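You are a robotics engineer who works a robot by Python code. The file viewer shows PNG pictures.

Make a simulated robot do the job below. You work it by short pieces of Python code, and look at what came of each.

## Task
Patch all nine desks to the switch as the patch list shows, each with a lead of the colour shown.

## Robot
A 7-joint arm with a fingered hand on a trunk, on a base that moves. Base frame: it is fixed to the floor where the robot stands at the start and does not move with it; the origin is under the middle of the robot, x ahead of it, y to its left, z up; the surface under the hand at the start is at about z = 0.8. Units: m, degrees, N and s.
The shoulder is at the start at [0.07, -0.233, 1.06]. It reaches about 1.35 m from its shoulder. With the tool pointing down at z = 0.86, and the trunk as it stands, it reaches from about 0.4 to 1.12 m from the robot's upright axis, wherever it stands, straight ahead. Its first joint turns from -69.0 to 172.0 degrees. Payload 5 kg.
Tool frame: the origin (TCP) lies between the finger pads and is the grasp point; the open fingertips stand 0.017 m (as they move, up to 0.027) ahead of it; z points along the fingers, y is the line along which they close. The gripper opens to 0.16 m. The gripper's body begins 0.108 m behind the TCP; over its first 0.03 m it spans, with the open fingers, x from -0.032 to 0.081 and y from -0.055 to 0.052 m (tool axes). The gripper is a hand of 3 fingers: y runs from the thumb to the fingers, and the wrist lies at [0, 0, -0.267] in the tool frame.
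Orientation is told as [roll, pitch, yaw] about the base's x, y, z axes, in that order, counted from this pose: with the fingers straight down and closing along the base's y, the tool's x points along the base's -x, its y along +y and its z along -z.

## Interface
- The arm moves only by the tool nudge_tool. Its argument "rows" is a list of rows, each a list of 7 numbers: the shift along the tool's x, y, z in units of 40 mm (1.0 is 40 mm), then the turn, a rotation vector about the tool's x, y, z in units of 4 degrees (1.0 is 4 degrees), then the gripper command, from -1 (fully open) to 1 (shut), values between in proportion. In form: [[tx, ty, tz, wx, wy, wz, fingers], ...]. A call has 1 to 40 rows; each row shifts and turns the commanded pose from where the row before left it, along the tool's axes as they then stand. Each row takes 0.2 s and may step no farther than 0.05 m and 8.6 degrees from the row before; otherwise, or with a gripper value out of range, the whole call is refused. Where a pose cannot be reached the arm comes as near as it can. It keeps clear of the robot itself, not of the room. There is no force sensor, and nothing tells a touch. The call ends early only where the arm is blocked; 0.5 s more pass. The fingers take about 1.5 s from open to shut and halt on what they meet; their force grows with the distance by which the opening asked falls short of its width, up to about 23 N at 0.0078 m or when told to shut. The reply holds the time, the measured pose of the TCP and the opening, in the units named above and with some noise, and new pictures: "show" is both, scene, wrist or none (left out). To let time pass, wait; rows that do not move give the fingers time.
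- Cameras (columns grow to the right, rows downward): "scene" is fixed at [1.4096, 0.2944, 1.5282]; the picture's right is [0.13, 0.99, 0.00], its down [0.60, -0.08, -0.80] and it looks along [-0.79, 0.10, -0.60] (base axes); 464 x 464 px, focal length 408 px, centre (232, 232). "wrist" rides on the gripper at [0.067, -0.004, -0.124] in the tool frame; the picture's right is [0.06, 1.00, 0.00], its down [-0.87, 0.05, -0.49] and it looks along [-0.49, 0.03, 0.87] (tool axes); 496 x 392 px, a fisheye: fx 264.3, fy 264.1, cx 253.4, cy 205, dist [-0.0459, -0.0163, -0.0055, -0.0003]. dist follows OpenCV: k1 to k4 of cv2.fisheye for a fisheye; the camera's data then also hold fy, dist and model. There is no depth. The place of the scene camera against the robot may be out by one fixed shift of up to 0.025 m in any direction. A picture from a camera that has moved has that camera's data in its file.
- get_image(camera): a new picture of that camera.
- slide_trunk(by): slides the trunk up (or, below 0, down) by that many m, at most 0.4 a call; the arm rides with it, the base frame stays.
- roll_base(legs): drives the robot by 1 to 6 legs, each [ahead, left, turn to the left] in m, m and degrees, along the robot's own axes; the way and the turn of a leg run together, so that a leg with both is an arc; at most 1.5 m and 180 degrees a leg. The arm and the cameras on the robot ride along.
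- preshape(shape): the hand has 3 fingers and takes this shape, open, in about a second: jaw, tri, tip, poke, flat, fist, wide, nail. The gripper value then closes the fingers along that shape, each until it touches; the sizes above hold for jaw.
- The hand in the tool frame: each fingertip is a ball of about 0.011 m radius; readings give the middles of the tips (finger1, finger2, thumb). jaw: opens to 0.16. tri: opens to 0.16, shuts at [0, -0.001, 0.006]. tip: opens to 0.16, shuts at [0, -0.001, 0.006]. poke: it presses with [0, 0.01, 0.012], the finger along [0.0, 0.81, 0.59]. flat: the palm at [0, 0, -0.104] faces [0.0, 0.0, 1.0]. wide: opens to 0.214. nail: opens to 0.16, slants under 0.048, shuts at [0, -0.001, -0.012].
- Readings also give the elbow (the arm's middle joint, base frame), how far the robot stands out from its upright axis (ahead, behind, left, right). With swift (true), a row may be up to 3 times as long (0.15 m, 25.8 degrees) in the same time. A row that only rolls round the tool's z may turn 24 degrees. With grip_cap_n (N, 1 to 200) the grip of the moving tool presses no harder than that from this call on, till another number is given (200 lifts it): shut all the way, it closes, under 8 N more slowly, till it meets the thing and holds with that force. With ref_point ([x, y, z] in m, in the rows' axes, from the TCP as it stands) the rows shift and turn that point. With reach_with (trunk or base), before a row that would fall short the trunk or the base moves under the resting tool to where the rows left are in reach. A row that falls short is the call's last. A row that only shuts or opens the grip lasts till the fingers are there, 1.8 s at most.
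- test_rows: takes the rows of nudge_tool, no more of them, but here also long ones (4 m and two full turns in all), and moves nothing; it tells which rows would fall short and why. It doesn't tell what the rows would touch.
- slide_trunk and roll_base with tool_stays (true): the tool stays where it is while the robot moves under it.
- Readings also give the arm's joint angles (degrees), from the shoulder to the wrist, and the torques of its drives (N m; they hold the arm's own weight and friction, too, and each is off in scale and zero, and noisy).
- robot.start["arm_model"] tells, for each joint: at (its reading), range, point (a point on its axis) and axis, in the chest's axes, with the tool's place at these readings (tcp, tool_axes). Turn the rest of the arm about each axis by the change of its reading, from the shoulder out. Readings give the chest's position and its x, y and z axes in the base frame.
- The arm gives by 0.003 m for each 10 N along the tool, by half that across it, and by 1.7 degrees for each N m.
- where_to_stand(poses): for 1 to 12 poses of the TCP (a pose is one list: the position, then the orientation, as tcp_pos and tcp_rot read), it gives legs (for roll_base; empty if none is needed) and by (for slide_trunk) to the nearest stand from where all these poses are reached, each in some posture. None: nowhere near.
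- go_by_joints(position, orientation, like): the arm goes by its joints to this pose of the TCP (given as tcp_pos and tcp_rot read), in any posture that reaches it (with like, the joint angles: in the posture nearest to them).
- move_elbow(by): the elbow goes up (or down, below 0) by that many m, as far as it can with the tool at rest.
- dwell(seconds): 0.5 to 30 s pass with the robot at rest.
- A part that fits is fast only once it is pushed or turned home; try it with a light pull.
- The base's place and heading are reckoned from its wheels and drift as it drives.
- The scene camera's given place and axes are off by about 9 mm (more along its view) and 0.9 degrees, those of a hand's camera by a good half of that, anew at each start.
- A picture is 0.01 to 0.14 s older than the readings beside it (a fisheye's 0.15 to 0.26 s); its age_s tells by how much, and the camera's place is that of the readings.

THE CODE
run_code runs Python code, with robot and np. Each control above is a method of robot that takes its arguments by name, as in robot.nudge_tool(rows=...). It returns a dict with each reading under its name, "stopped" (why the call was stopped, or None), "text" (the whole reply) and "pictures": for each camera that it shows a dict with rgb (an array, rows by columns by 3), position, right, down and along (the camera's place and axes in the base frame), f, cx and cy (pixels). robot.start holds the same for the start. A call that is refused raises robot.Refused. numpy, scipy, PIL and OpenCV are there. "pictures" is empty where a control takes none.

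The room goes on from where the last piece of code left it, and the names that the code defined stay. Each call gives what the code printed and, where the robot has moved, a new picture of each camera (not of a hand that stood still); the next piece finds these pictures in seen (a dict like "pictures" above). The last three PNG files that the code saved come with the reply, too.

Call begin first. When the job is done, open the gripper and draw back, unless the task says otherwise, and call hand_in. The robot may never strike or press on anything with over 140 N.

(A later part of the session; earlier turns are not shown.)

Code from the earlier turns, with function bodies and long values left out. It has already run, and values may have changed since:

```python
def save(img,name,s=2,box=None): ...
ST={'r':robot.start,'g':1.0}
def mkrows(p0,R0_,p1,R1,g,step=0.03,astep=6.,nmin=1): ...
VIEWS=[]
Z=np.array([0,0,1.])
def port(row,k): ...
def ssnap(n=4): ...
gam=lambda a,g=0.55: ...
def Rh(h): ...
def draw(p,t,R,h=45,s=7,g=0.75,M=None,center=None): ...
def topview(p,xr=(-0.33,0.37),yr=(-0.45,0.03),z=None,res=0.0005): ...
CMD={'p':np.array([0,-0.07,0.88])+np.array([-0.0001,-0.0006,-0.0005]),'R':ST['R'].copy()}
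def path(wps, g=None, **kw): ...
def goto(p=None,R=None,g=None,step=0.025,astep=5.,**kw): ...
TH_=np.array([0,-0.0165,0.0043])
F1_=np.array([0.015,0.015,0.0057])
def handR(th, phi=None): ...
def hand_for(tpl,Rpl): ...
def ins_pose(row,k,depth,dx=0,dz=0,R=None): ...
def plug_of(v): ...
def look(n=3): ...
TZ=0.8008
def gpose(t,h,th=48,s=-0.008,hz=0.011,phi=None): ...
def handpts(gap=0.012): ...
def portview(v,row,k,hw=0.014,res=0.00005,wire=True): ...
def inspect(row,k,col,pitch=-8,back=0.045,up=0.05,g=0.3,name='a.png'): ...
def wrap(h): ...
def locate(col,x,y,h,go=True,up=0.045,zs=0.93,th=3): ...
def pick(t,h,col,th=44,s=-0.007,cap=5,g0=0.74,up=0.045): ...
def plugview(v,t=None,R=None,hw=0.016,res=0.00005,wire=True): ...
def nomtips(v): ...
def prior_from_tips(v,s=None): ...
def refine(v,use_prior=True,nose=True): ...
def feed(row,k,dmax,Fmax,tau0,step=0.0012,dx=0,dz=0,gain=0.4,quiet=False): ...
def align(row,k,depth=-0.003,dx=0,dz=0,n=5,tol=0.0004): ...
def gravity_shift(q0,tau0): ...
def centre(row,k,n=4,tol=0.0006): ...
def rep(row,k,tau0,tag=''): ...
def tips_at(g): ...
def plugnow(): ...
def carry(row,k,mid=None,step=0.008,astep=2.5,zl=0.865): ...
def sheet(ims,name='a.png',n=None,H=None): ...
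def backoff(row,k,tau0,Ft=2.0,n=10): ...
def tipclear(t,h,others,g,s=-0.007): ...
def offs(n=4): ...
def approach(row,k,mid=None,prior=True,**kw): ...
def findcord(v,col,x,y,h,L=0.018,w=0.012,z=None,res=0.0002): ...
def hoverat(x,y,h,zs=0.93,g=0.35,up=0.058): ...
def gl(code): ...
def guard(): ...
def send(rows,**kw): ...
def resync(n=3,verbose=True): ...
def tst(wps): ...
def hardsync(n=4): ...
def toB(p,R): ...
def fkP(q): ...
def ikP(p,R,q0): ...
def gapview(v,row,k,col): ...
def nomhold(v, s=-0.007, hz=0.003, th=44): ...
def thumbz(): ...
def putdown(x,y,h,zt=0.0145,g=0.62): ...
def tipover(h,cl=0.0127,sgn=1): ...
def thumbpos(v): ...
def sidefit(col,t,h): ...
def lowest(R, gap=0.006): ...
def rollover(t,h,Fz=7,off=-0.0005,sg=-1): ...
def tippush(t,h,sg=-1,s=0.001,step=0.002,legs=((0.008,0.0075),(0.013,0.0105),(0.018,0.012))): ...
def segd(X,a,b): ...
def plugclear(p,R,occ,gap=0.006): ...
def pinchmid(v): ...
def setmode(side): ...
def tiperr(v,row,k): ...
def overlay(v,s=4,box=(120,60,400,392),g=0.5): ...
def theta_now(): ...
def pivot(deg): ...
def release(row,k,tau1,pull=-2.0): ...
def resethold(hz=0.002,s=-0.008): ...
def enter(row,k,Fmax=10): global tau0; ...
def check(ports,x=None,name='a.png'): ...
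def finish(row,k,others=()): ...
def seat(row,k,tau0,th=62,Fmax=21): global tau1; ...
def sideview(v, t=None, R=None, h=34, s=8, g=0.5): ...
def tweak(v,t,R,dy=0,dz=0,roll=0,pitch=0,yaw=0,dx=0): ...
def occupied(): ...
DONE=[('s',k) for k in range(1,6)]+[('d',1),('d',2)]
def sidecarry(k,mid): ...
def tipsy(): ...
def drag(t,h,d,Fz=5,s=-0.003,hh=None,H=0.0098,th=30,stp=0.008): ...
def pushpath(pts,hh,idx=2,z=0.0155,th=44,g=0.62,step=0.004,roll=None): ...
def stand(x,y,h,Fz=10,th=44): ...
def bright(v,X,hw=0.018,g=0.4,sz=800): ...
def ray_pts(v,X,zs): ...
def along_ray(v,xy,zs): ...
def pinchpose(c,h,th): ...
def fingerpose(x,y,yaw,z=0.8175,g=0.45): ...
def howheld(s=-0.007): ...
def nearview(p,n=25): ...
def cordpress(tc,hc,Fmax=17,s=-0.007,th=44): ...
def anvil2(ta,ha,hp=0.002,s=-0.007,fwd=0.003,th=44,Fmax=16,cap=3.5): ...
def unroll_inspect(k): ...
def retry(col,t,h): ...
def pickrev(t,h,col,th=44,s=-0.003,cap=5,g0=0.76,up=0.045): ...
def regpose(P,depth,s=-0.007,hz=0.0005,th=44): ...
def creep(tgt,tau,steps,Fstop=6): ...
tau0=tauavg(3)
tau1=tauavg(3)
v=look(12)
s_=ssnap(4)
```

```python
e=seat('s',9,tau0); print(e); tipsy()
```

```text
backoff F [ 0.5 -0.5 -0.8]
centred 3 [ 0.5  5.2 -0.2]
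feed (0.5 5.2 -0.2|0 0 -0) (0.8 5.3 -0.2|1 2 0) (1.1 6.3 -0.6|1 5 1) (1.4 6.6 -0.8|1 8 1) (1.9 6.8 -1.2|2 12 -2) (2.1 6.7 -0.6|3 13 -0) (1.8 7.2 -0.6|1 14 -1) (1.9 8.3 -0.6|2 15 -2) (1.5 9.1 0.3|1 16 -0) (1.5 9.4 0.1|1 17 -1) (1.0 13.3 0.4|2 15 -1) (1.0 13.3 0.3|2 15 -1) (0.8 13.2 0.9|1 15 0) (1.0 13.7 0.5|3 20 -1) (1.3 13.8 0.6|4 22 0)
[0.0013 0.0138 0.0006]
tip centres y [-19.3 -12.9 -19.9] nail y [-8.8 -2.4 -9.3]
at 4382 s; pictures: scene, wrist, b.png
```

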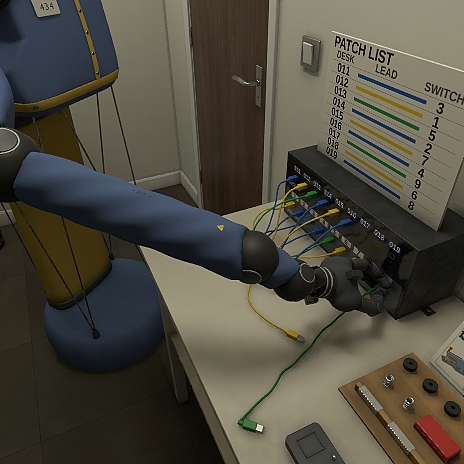

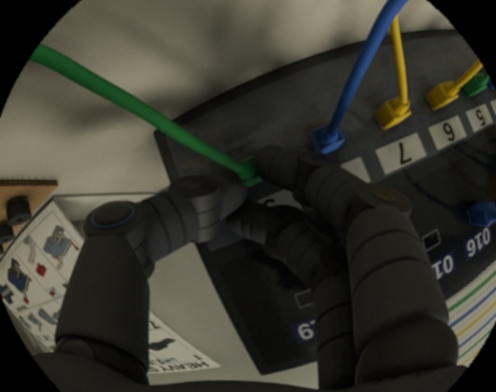

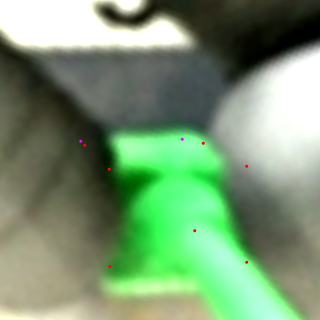

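```python
release('s',9,tau1)
v=check([('s',9),('s',8)],x=0.16)
DONE.append(('s',9))
s_=ssnap(6); save(gam(topview(s_,xr=(-0.25,0.42),yr=(-0.47,0.03),res=0.0007),0.7),'b.png',1)
```

```text
pull (1.3 13.8 0.6|4 22 -0) (1.0 14.3 0.6|4 19 -1) (1.1 13.0 0.5|3 12 -1) (0.4 13.0 0.8|-2 4 1) (0.1 12.7 1.3|-3 2 3) (-0.2 12.3 1.5|-2 0 1) (-0.3 12.1 1.1|-2 -1 -0) (-0.7 11.7 0.9|-3 -3 -0)
resync [1.2 0.2 0. ] [ 0.   -0.3   0.19]
s 9 gap 0.8 rms 0.18; s 8 gap 0.3 rms 0.23;
at 4411 s; pictures: scene, wrist, a.png, b.png
```

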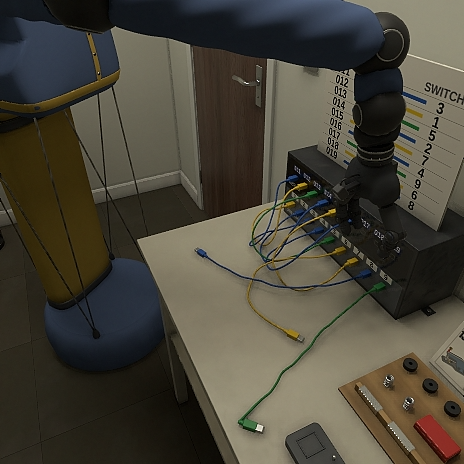

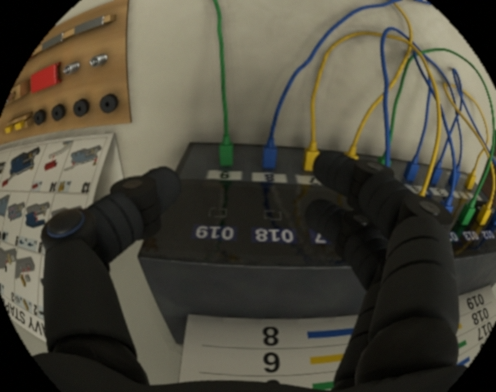

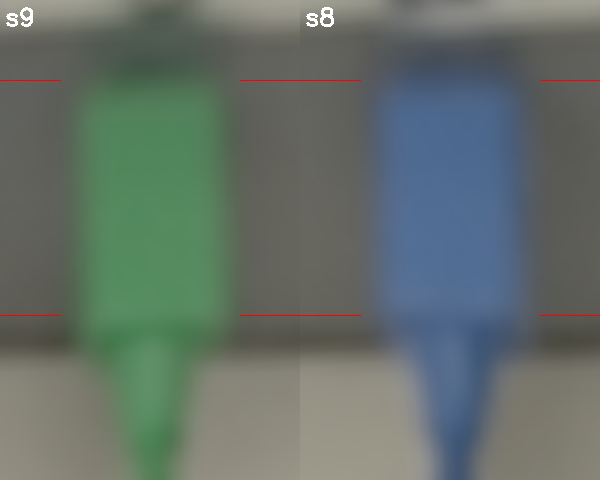

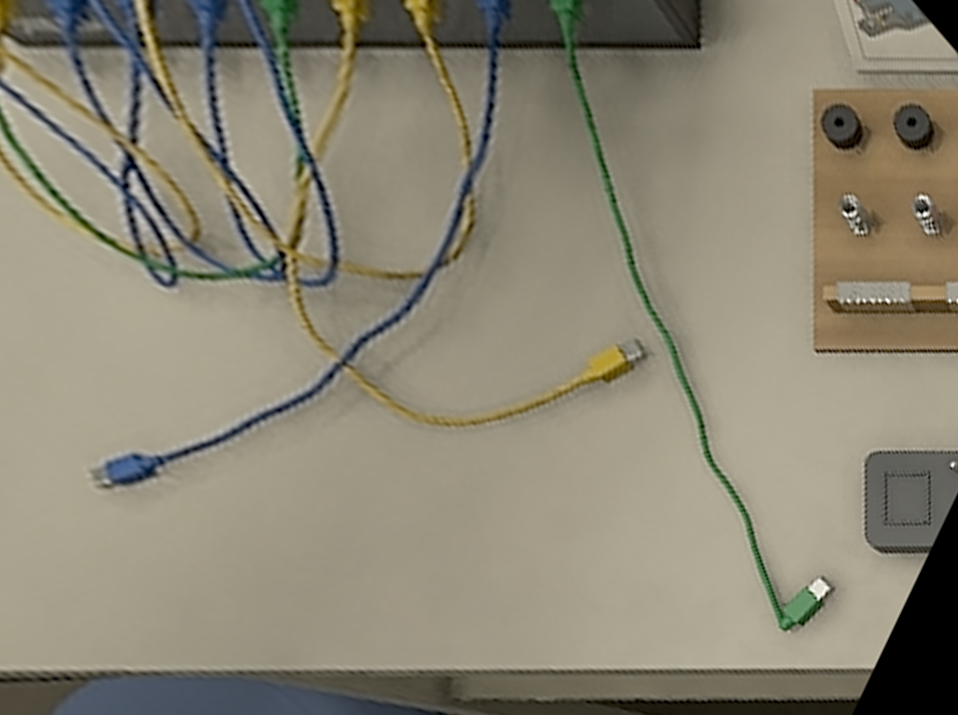

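```python
for th_ in (44,54,62):
    R_=Rh(90)@handR(th_)
    for dep_ in (0.0,0.006,0.0127):
        p_,_,_=regpose(port('d',7),dep_,s=-0.008,hz=0.002,th=th_)
        print(th_,dep_,'closed',plugclear(p_,R_,[('d',8)],gap=0.008)[:2],'open',plugclear(p_,R_,[('d',8)],gap=0.019)[:1])
```

```text
44 0.0 closed [(np.float64(4.3), 'tdip', 'dcord', 8), (np.float64(9.5), 'tdip', 'd', 8)] open [(np.float64(-0.0), 'tdip', 'dcord', 8)]
44 0.006 closed [(np.float64(3.7), 'tdip', 'dcord', 8), (np.float64(5.1), 'tdip', 'd', 8)] open [(np.float64(-0.7), 'tdip', 'dcord', 8)]
44 0.0127 closed [(np.float64(1.1), 'tdip', 'd', 8), (np.float64(3.0), 'tdip', 'dcord', 8)] open [(np.float64(-1.9), 'tdip', 'd', 8)]
54 0.0 closed [(np.float64(2.2), 'tdip', 'dcord', 8), (np.float64(9.6), 'tdip', 'd', 8)] open [(np.float64(-2.6), 'tdip', 'dcord', 8)]
54 0.006 closed [(np.float64(1.6), 'tdip', 'dcord', 8), (np.float64(4.9), 'tdip', 'd', 8)] open [(np.float64(-3.3), 'tdip', 'dcord', 8)]
54 0.0127 closed [(np.float64(0.3), 'tdip', 'd', 8), (np.float64(1.0), 'tdip', 'dcord', 8)] open [(np.float64(-4.0), 'tdip', 'dcord', 8)]
62 0.0 closed [(np.float64(0.5), 'tdip', 'dcord', 8), (np.float64(9.6), 'tdip', 'd', 8)] open [(np.float64(-4.6), 'tdip', 'dcord', 8)]
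62 0.006 closed [(np.float64(0.0), 'tdip', 'dcord', 8), (np.float64(4.7), 'tdip', 'd', 8)] open [(np.float64(-5.2), 'tdip', 'dcord', 8)]
62 0.0127 closed [(np.float64(-0.5), 'tdip', 'dcord', 8), (np.float64(-0.2), 'tdip', 'd', 8)] open [(np.float64(-5.7), 'tdip', 'dcord', 8)]
at 4411 s; pictures: none, as the robot has not moved
```

```python
path([(np.array([0.17,-0.2,1.0]),None,0.02,4)])
ta,ha,v,ima_=locate('Y',0.1775,-0.2245,27,go=True,zs=0.97); ha=wrap(ha); print(ta,ha)
t,h,v,im=locate('G',0.313,-0.395,45,go=True,zs=0.9); h=wrap(h); print(t,h)
resync()
tv_=gam(topview(v,xr=(0.22,0.40),yr=(-0.46,-0.30),res=0.00025),0.7)
sheet([ima_,im,tv_],H=640)
```

```text
plug Y [ 0.1767 -0.2258  0.8057] h 28.6 rms 0.050 rp [0. 0.]
[ 0.1767 -0.2258  0.8057] 28.596866975996164
plug G [ 0.3114 -0.3983  0.8057] h 43.6 rms 0.102 rp [0. 0.]
[ 0.3114 -0.3983  0.8057] 43.58404199846866
resync [ 1.3 -0.9 -0.1] [-0.01  0.19 -0.01]
at 4426 s; pictures: scene, wrist, a.png
```

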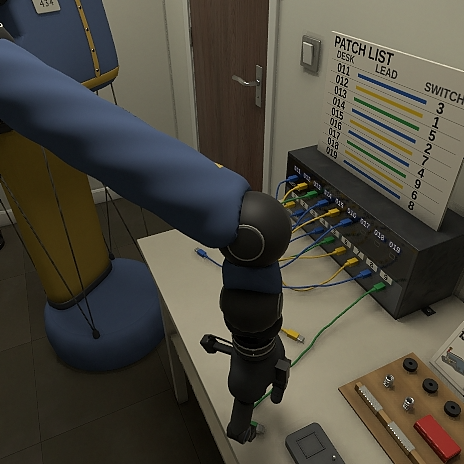

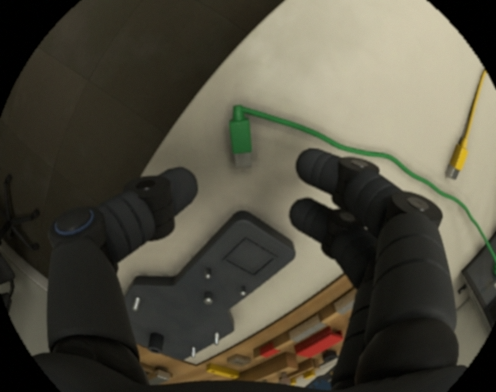

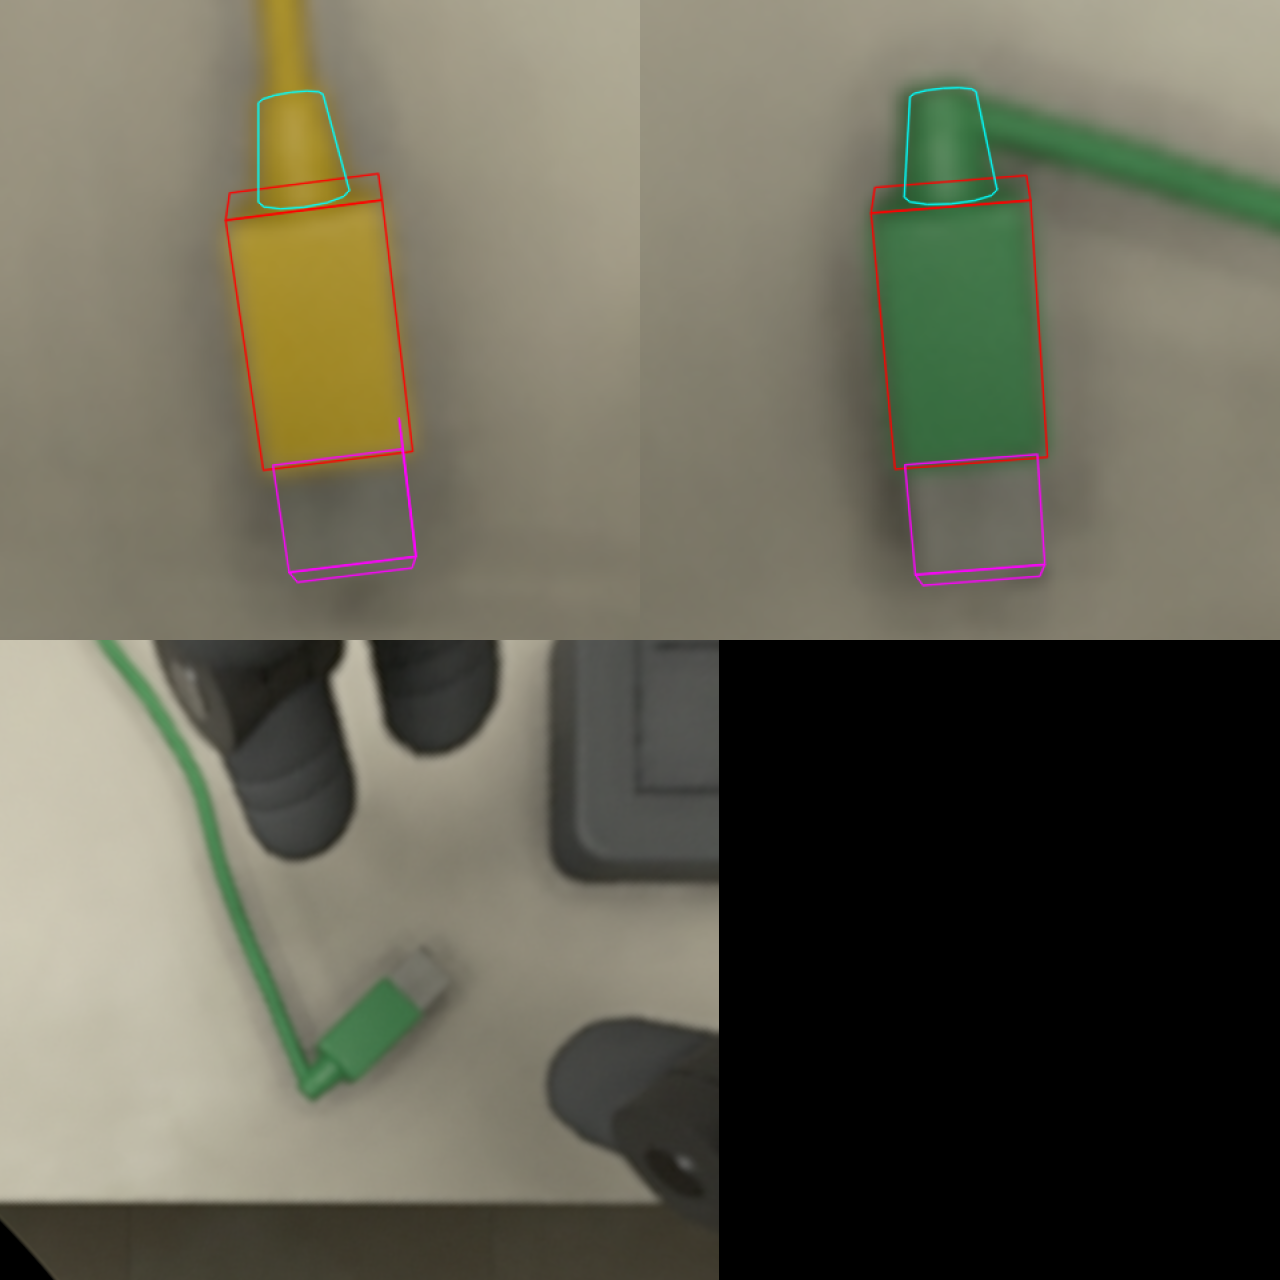

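```python
A_=Rh(h); q0_=t+A_@np.array([0.016,0.0215,0]); q1_=t+A_@np.array([0.016,0.010,0]); q2_=t+A_@np.array([0.0165,0.0005,0])
print(q0_,q1_,q2_)
pushpath([q0_[:2],q1_[:2],q2_[:2]],35,idx=0,z=0.0135,step=0.002,g=0.55)
t,h,v,im=locate('G',t[0]+0.004,t[1]-0.005,22,go=True,zs=0.87); h=wrap(h); print(t,h)
tv_=gam(topview(v,xr=(0.22,0.40),yr=(-0.46,-0.30),res=0.00025),0.7)
sheet([im,tv_],H=640)
```

```text
[ 0.3082 -0.3717  0.8057] [ 0.3161 -0.3801  0.8057] [ 0.323  -0.3866  0.8057]
resync [-2.8  1.5 -0.4] [ 0.07 -0.24  0.17]
plug G [ 0.3173 -0.408   0.8057] h 10.3 rms 0.111 rp [0. 0.]
[ 0.3173 -0.408   0.8057] 10.302399146558969
at 4442 s; pictures: scene, wrist, a.png
```

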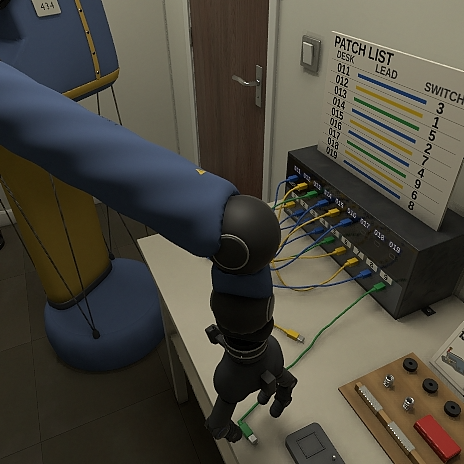

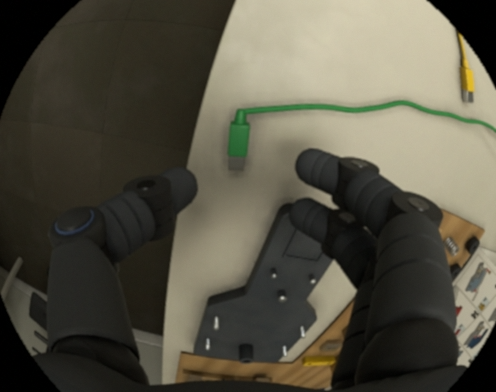

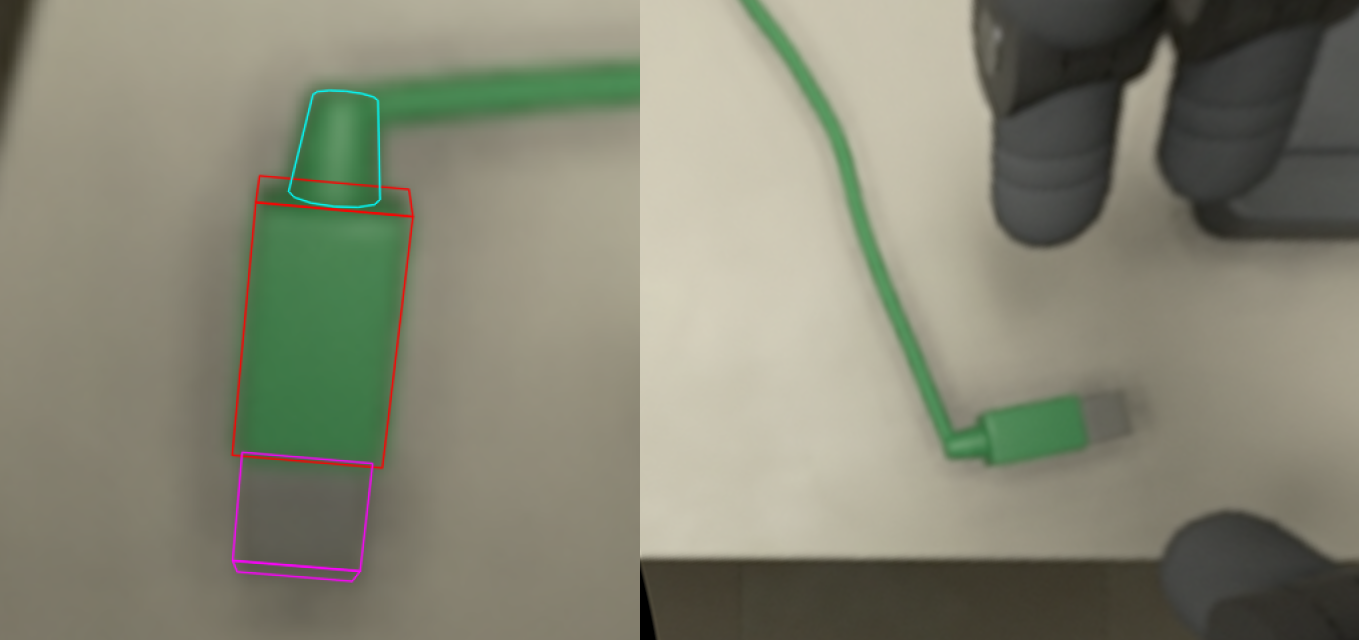

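```python
resync()
pg_,Rg_=gpose(t,h,44,-0.007)
print([(nm_,np.round(pg_+Rg_@np.array(X_)-Z*(r_+TZ),4).tolist()) for nm_,X_,r_ in handpts(0.0176) if nm_[0]=='t' or nm_ in('ball','dip')])
tst([(pg_+Z*0.045,Rg_),(pg_,Rg_)])
```

```text
resync [ 1.4 -2.2  1.8] [-0.18 -0.09 -0.02]
[('ball', [0.3086, -0.3896, 0.0014]), ('dip', [0.2979, -0.3778, 0.0179]), ('ball', [0.3304, -0.3992, 0.0197]), ('dip', [0.3197, -0.3874, 0.0362]), ('tball', [0.3136, -0.4315, -0.0031]), ('tnail', [0.3263, -0.435, 0.0009]), ('tnail', [0.3176, -0.4312, -0.0064]), ('tdip', [0.2973, -0.4478, 0.0048]), ('tpip', [0.2697, -0.4792, 0.0181])]
8 every row is in reach
fingertips at the last pose, as now bent (base frame): [[1.016, 0.38, 0.818], [1.04, 0.379, 0.837], [1.041, 0.31, 0.803]]
at 4444 s; pictures: scene, wrist
```

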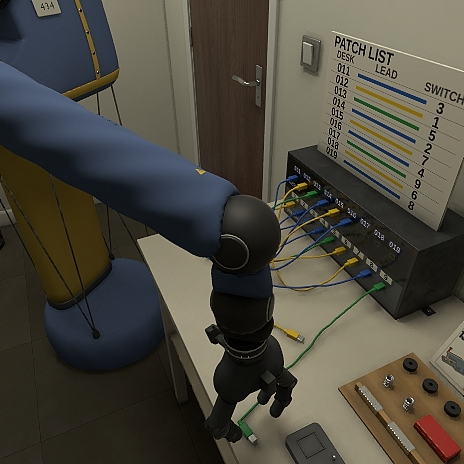

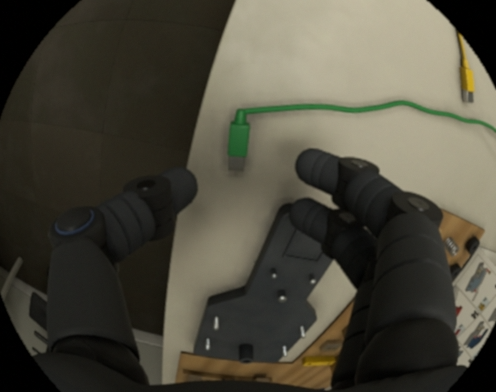

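```python
setmode(False)
ims=pick(t,h,'G',g0=0.78)
goto(CMD['p']+np.array([-0.012,0.022,0.008]),step=0.006)
print([round(1000*float(np.linalg.norm(np.array(v_['tips'][0])-np.array(v_['tips'][2]))),1) for v_ in VIEWS[-4:] if v_ is not None and 'tips' in v_])
sheet(ims+howheld())
```

```text
hand fit [ 0.01  0.17  0.81 -0.29 -0.78  0.85  6.37  0.04] rms 0.31 tip shift [0.   0.54 1.14]
touch 4.7 pressed 3.4 [-0.7  0.9 -9.6]
hand fit [ 0.01  1.13  0.88 -0.87  0.75  2.19  6.9   0.58] rms 0.34 tip shift [-0.01  2.06  0.55]
hand fit [ 0.   -0.55 -1.4   2.67  1.06 -1.14 11.29  7.99] rms 0.32 tip shift [-0.   -1.02 -1.87]
tips in plug frame [[-5.6, 15.4, 6.4], [10.0, -4.0, 25.3], [-5.2, -17.5, 8.7]] gap 0.0044
[75.6, 42.4, 32.2, 33.0]
at 4468 s; pictures: scene, wrist, a.png
```

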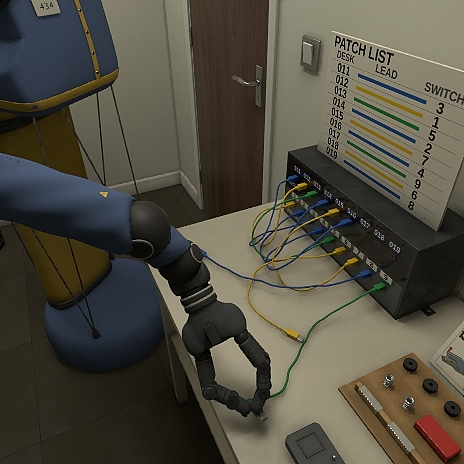

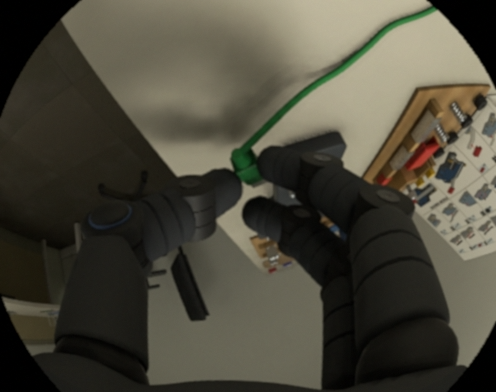

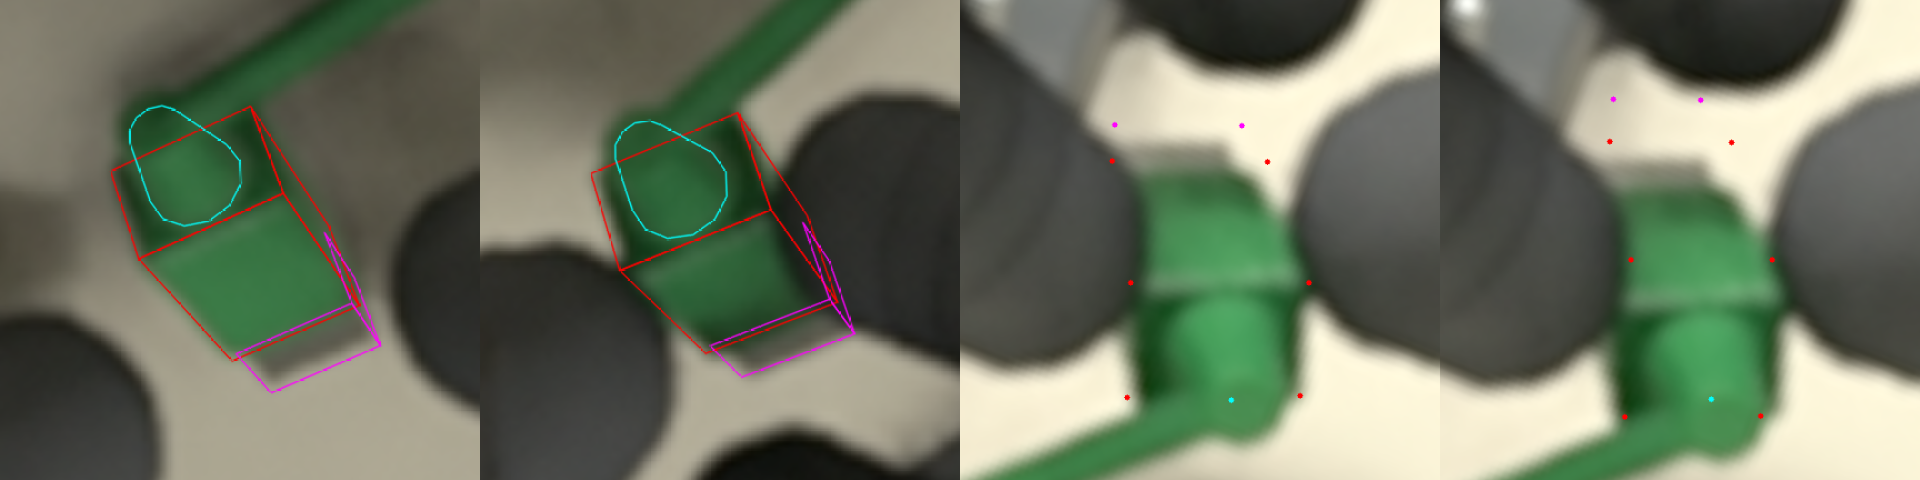

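```python
def hp_(q,h,th=44):
    R=Rh(h)@handR(th); return np.array(q)-R@((F1_+TH_)/2),R
W_=[hp_((0.295,-0.395,0.90),0),hp_((0.21,-0.39,0.93),-15),hp_((0.135,-0.355,0.94),-20),hp_((0.135,-0.29,0.92),-5),hp_((0.165,-0.24,0.875),20)]
p_,R_=CMD['p'],CMD['R']; rows_=[]
for w_ in W_: rows_+=list(mkrows(p_,R_,w_[0],w_[1],ST['g'],0.05,8)); p_,R_=w_
tx_=robot.test_rows(rows=[list(map(float,r)) for r in rows_])['text']; print(tx_)
if tx_.startswith('every row'):
    path([(w_[0],w_[1],0.011,3) for w_ in W_])
    v=look(2); print('tips %.1f'%(1000*np.linalg.norm(v['tips'][0]-v['tips'][2])))
    sheet([gam(v['rgb'],0.7),draw(v,ta,Rh(ha),40,6),sideview(v,*nomhold(v,s=-0.007,hz=0.008))],H=600)
```

```text
every row is in reach
fingertips at the last pose, as now bent (base frame): [[0.823, 0.474, 0.876], [0.848, 0.47, 0.893], [0.844, 0.449, 0.877]]
tips 31.3
at 4477 s; pictures: scene, wrist, a.png
```

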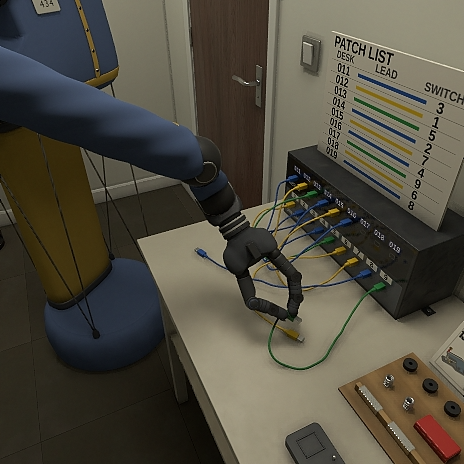

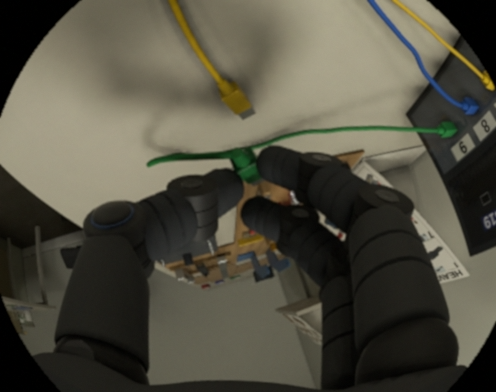

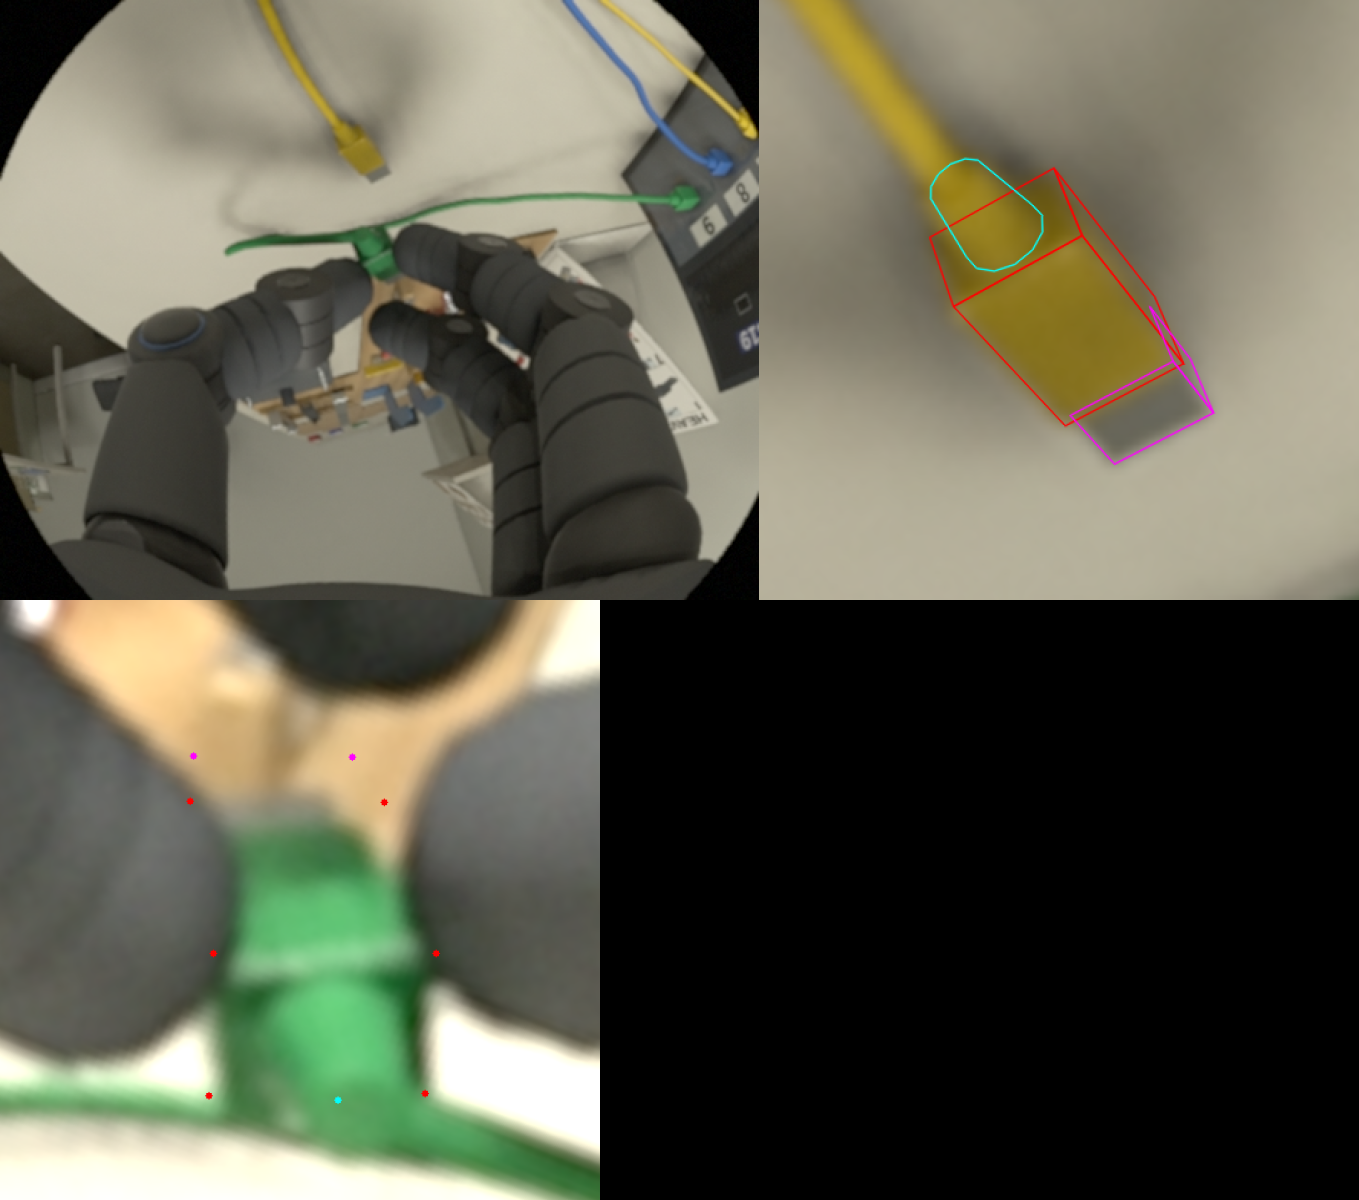

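```python
v,ims=anvil2(ta,ha,hp=0.002,Fmax=12,cap=5)
sheet(ims)
```

```text
resync [-0.6  2.   1.4] [0.25 0.32 0.07]
(0.9 9.9|-1) (1.0 9.0|-2) (0.5 9.3|-3) (0.3 8.9|-5) (-0.2 8.3|-5) (-0.1 7.5|-7) (0.0 7.2|-7) (1.1 6.5|-8) (1.6 6.0|-10) (1.9 4.1|-7) (1.0 2.9|-6) (0.9 2.7|-6) (1.7 2.5|-8) (-0.1 1.3|-8) (0.1 1.0|-10) (1.1 1.4|-12) (1.0 1.1|-12)
F [-0.4 -0.5 -9.5] tips 31.9
at 4506 s; pictures: scene, wrist, a.png
```

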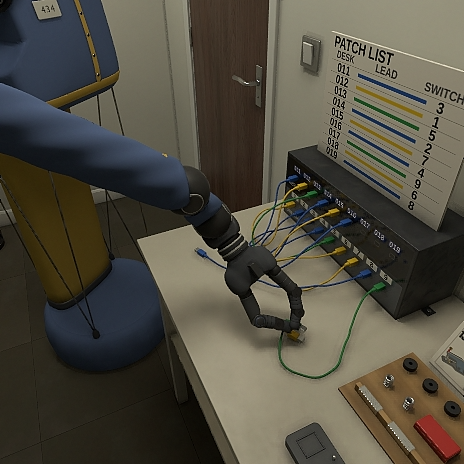

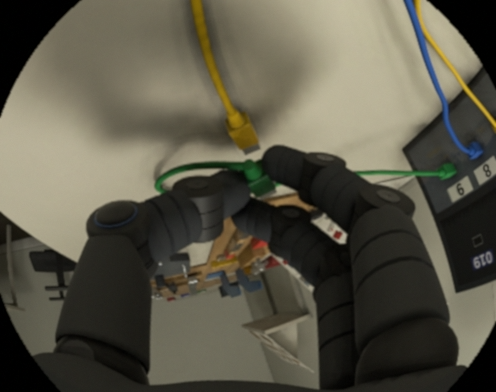

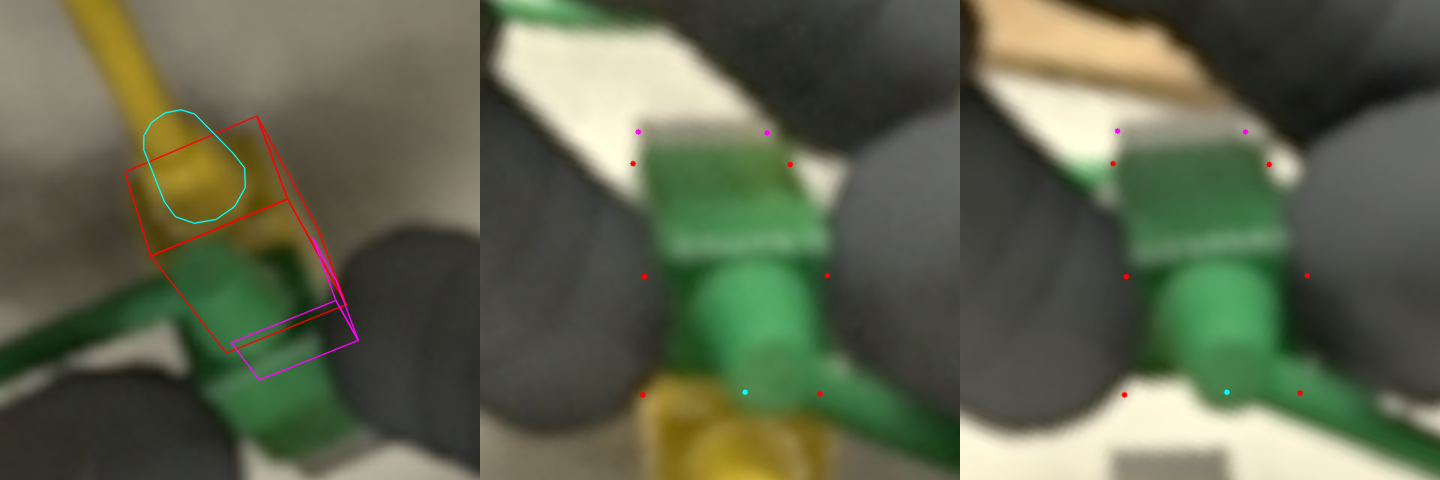

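```python
v=resethold(hz=0.001,s=-0.008); print(v['tips'],'%.1f'%(1000*np.linalg.norm(v['tips'][0]-v['tips'][2])))
print(plugclear(*ins_pose('d',7,0.0),DONE))
v=approach('d',7,mid=[(0.15,-0.20,0.94,60),(0.10,-0.14,0.955,87)],zl=0.895,prior=False)
print('%.1f'%(1000*np.linalg.norm(v['tips'][0]-v['tips'][2])))
```

```text
tips in plug frame [[-7.7, 14.0, -0.6], [5.2, -11.5, 15.0], [-8.3, -17.5, 2.6]] gap 0.0002
[[ 0.0141  0.0185  0.0088]
 [-0.0143  0.0033  0.0046]
 [ 0.0001 -0.0095  0.0037]] 31.7
[(np.float64(14.3), 'dip', 'd', 6), (np.float64(14.3), 'dip', 'dcord', 6), (np.float64(19.2), 'ball', 'd', 6)]
edge fit [-0.07 -0.38 -3.78  0.17  0.37] tip shift [-0.    0.08 -0.46] fr0.0 fr0.1 fr-0.1 fr-0.1 re0.2 re0.2 re-0.1 re-0.3 re-0.0 re0.0
tips in plug frame [[-7.6, 14.1, 0.5], [5.0, -12.2, 14.8], [-8.5, -17.5, 2.1]] gap 0.0002
aligned 8 [-0.29  0.89 -0.02] [-0.  -0.2  0.1]
edge fit [ 0.57 -0.05 -2.56 -0.07  2.25] tip shift [-0.02  1.54 -0.04] fr-0.0 fr0.1 fr-0.1 fr-0.0 re0.1 re0.1 re-0.1 re-0.1 re-0.3 re0.1 no0.2
tips in plug frame [[-7.1, 13.8, 0.9], [4.6, -13.3, 14.5], [-9.1, -17.9, 1.7]] gap 0.0002
aligned 9 [-0.25  0.34  0.12] [-0.1  0.2  0.2]
31.7
at 4524 s; pictures: scene, wrist, a.png
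```

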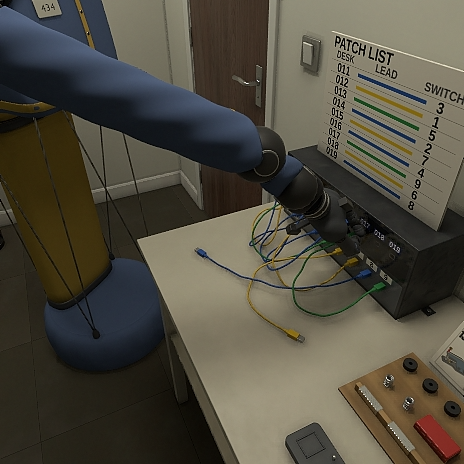

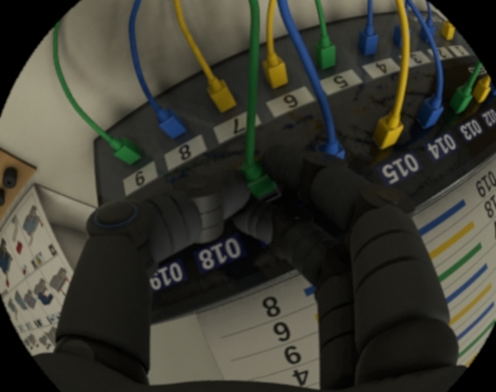

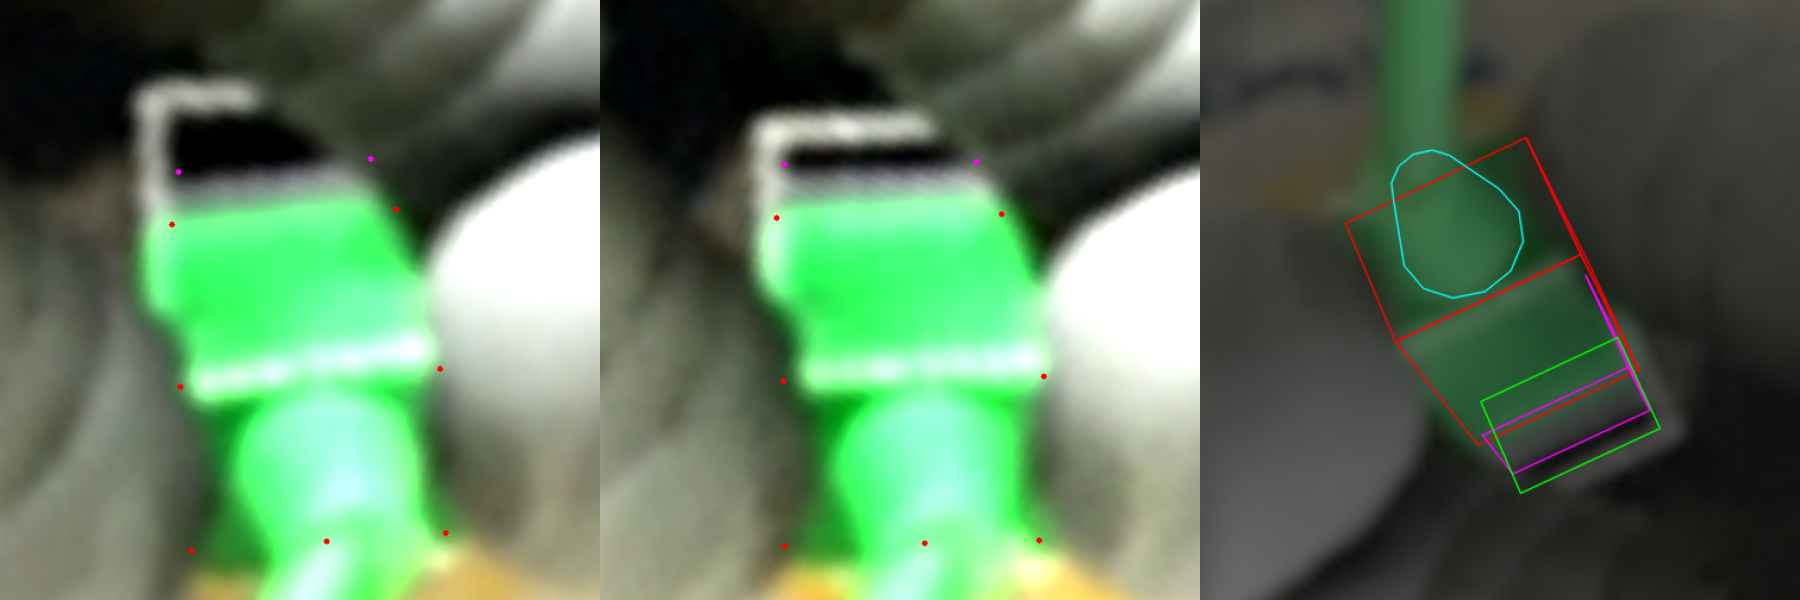

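```python
tweak(v,*plug_of(v),dy=-0.1,yaw=0.7); align('d',7)
e=enter('d',7); tipsy()
```

```text
aligned 9 [ 0.01 -0.23 -0.07] [ 0.4  0.  -0.1]
feed (-0.7 -3.4 0.2|0 0 -0) (-0.4 -2.3 0.7|0 0 -0) (0.6 -0.8 0.3|-0 -0 0) (-0.4 0.2 0.6|-0 1 -0) (0.3 1.5 -0.0|1 0 -0) (0.9 1.9 0.0|1 1 0) (0.4 3.2 -0.2|1 2 -0) (0.3 3.9 -0.1|1 3 -0) (0.5 4.4 -0.2|1 5 0) (0.2 6.4 -0.2|0 4 -1) (0.3 6.8 0.2|1 4 0)
depth 6.8 theta 44.5
tip centres y [-24.6 -14.2 -26.9] nail y [-16.1  -5.8 -18.5]
at 4544 s; pictures: scene, wrist, a.png
```

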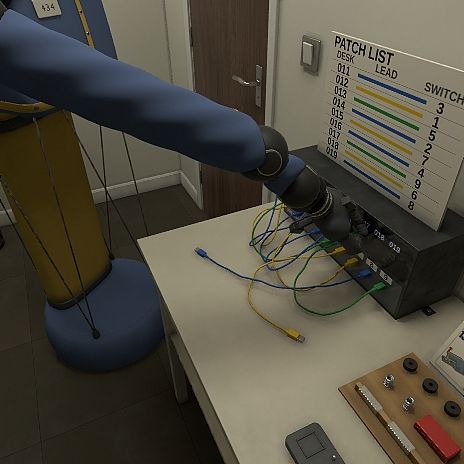

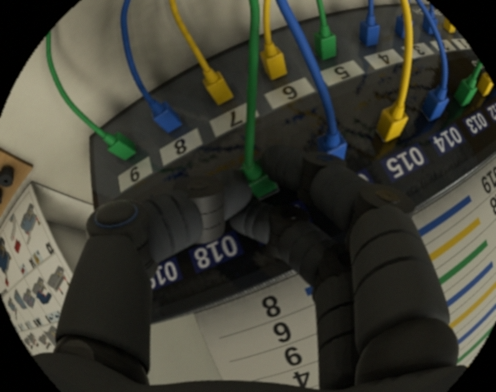

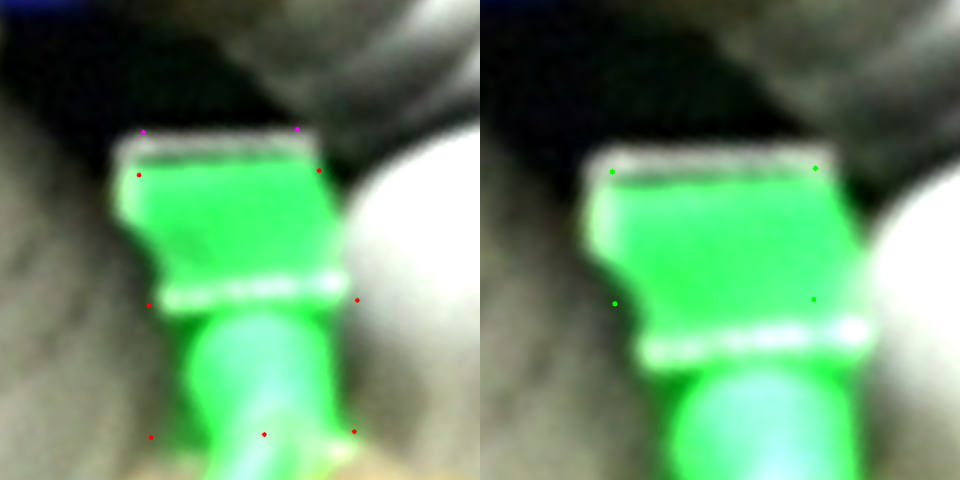

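```python
e=seat('d',7,tau0); print(e); tipsy()
```

```text
backoff F [ 0.4 -1.6 -1. ]
centred 6 [-0.3  6.5  0.6]
feed (-0.3 6.5 0.5|0 0 -0) (-0.0 6.7 0.3|1 1 -0) (-0.3 6.9 0.1|-0 2 -1) (-0.1 7.4 -0.0|0 4 -1) (0.1 7.7 0.4|1 4 -0) (-0.0 8.6 0.5|1 6 -0) (0.1 9.3 0.7|2 8 -0) (0.1 9.3 0.7|2 9 -1) (-0.2 11.7 0.8|1 6 -0) (0.1 12.1 0.5|2 8 -2) (-0.9 13.5 1.1|-0 8 0) (-0.7 13.7 1.1|1 11 0) (-0.6 13.8 1.0|1 13 -0) (-0.6 14.0 0.9|3 16 -1) (-0.7 14.2 0.8|1 17 -1) (-0.8 14.5 0.8|2 21 -1)
[-0.0008  0.0145  0.0008]
tip centres y [-19.  -12.5 -20. ] nail y [-8.5 -2.  -9.5]
at 4577 s; pictures: scene, wrist, b.png
```

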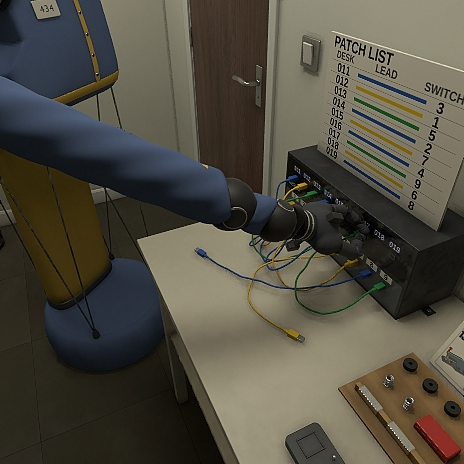

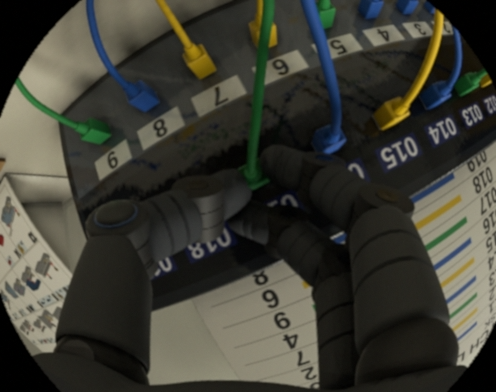

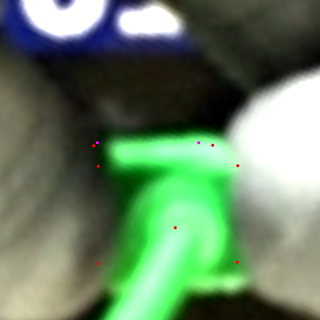

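```python
release('d',7,tau1)
a_=CMD['p'].copy(); a_[2]=max(a_[2],1.02); a_[1]=min(a_[1],-0.09)
path([(a_,CMD['R'],0.012,3),(a_,Rh(90)@handR(35),0.015,4)]); resync()
inspect('d',7,'G')
DONE.append(('d',7))
s_=ssnap(6); save(gam(topview(s_,xr=(-0.3,0.42),yr=(-0.47,0.03),res=0.0007),0.7),'b.png',1)
```

```text
pull (-0.9 14.5 0.8|2 22 -2) (-0.8 14.4 0.8|3 17 -1) (-0.7 14.2 0.9|1 8 1) (-0.8 14.1 1.1|-0 6 1) (-1.0 14.0 1.2|-1 3 1) (-1.0 13.8 1.2|-1 0 0) (-1.0 13.7 1.2|-0 0 -0) (-1.3 13.4 1.3|-3 -5 1)
resync [-0.9 -1.6 -2.5] [-0.15 -0.16  0.18]
hand fit [ 1.04  0.03  0.01 -0.09 -0.22  1.06  2.34  0.09] rms 0.24 tip shift [1.03 0.48 0.1 ]
d 7 nf 2 gap mm -0.0
at 4607 s; pictures: scene, wrist, a.png, b.png
```

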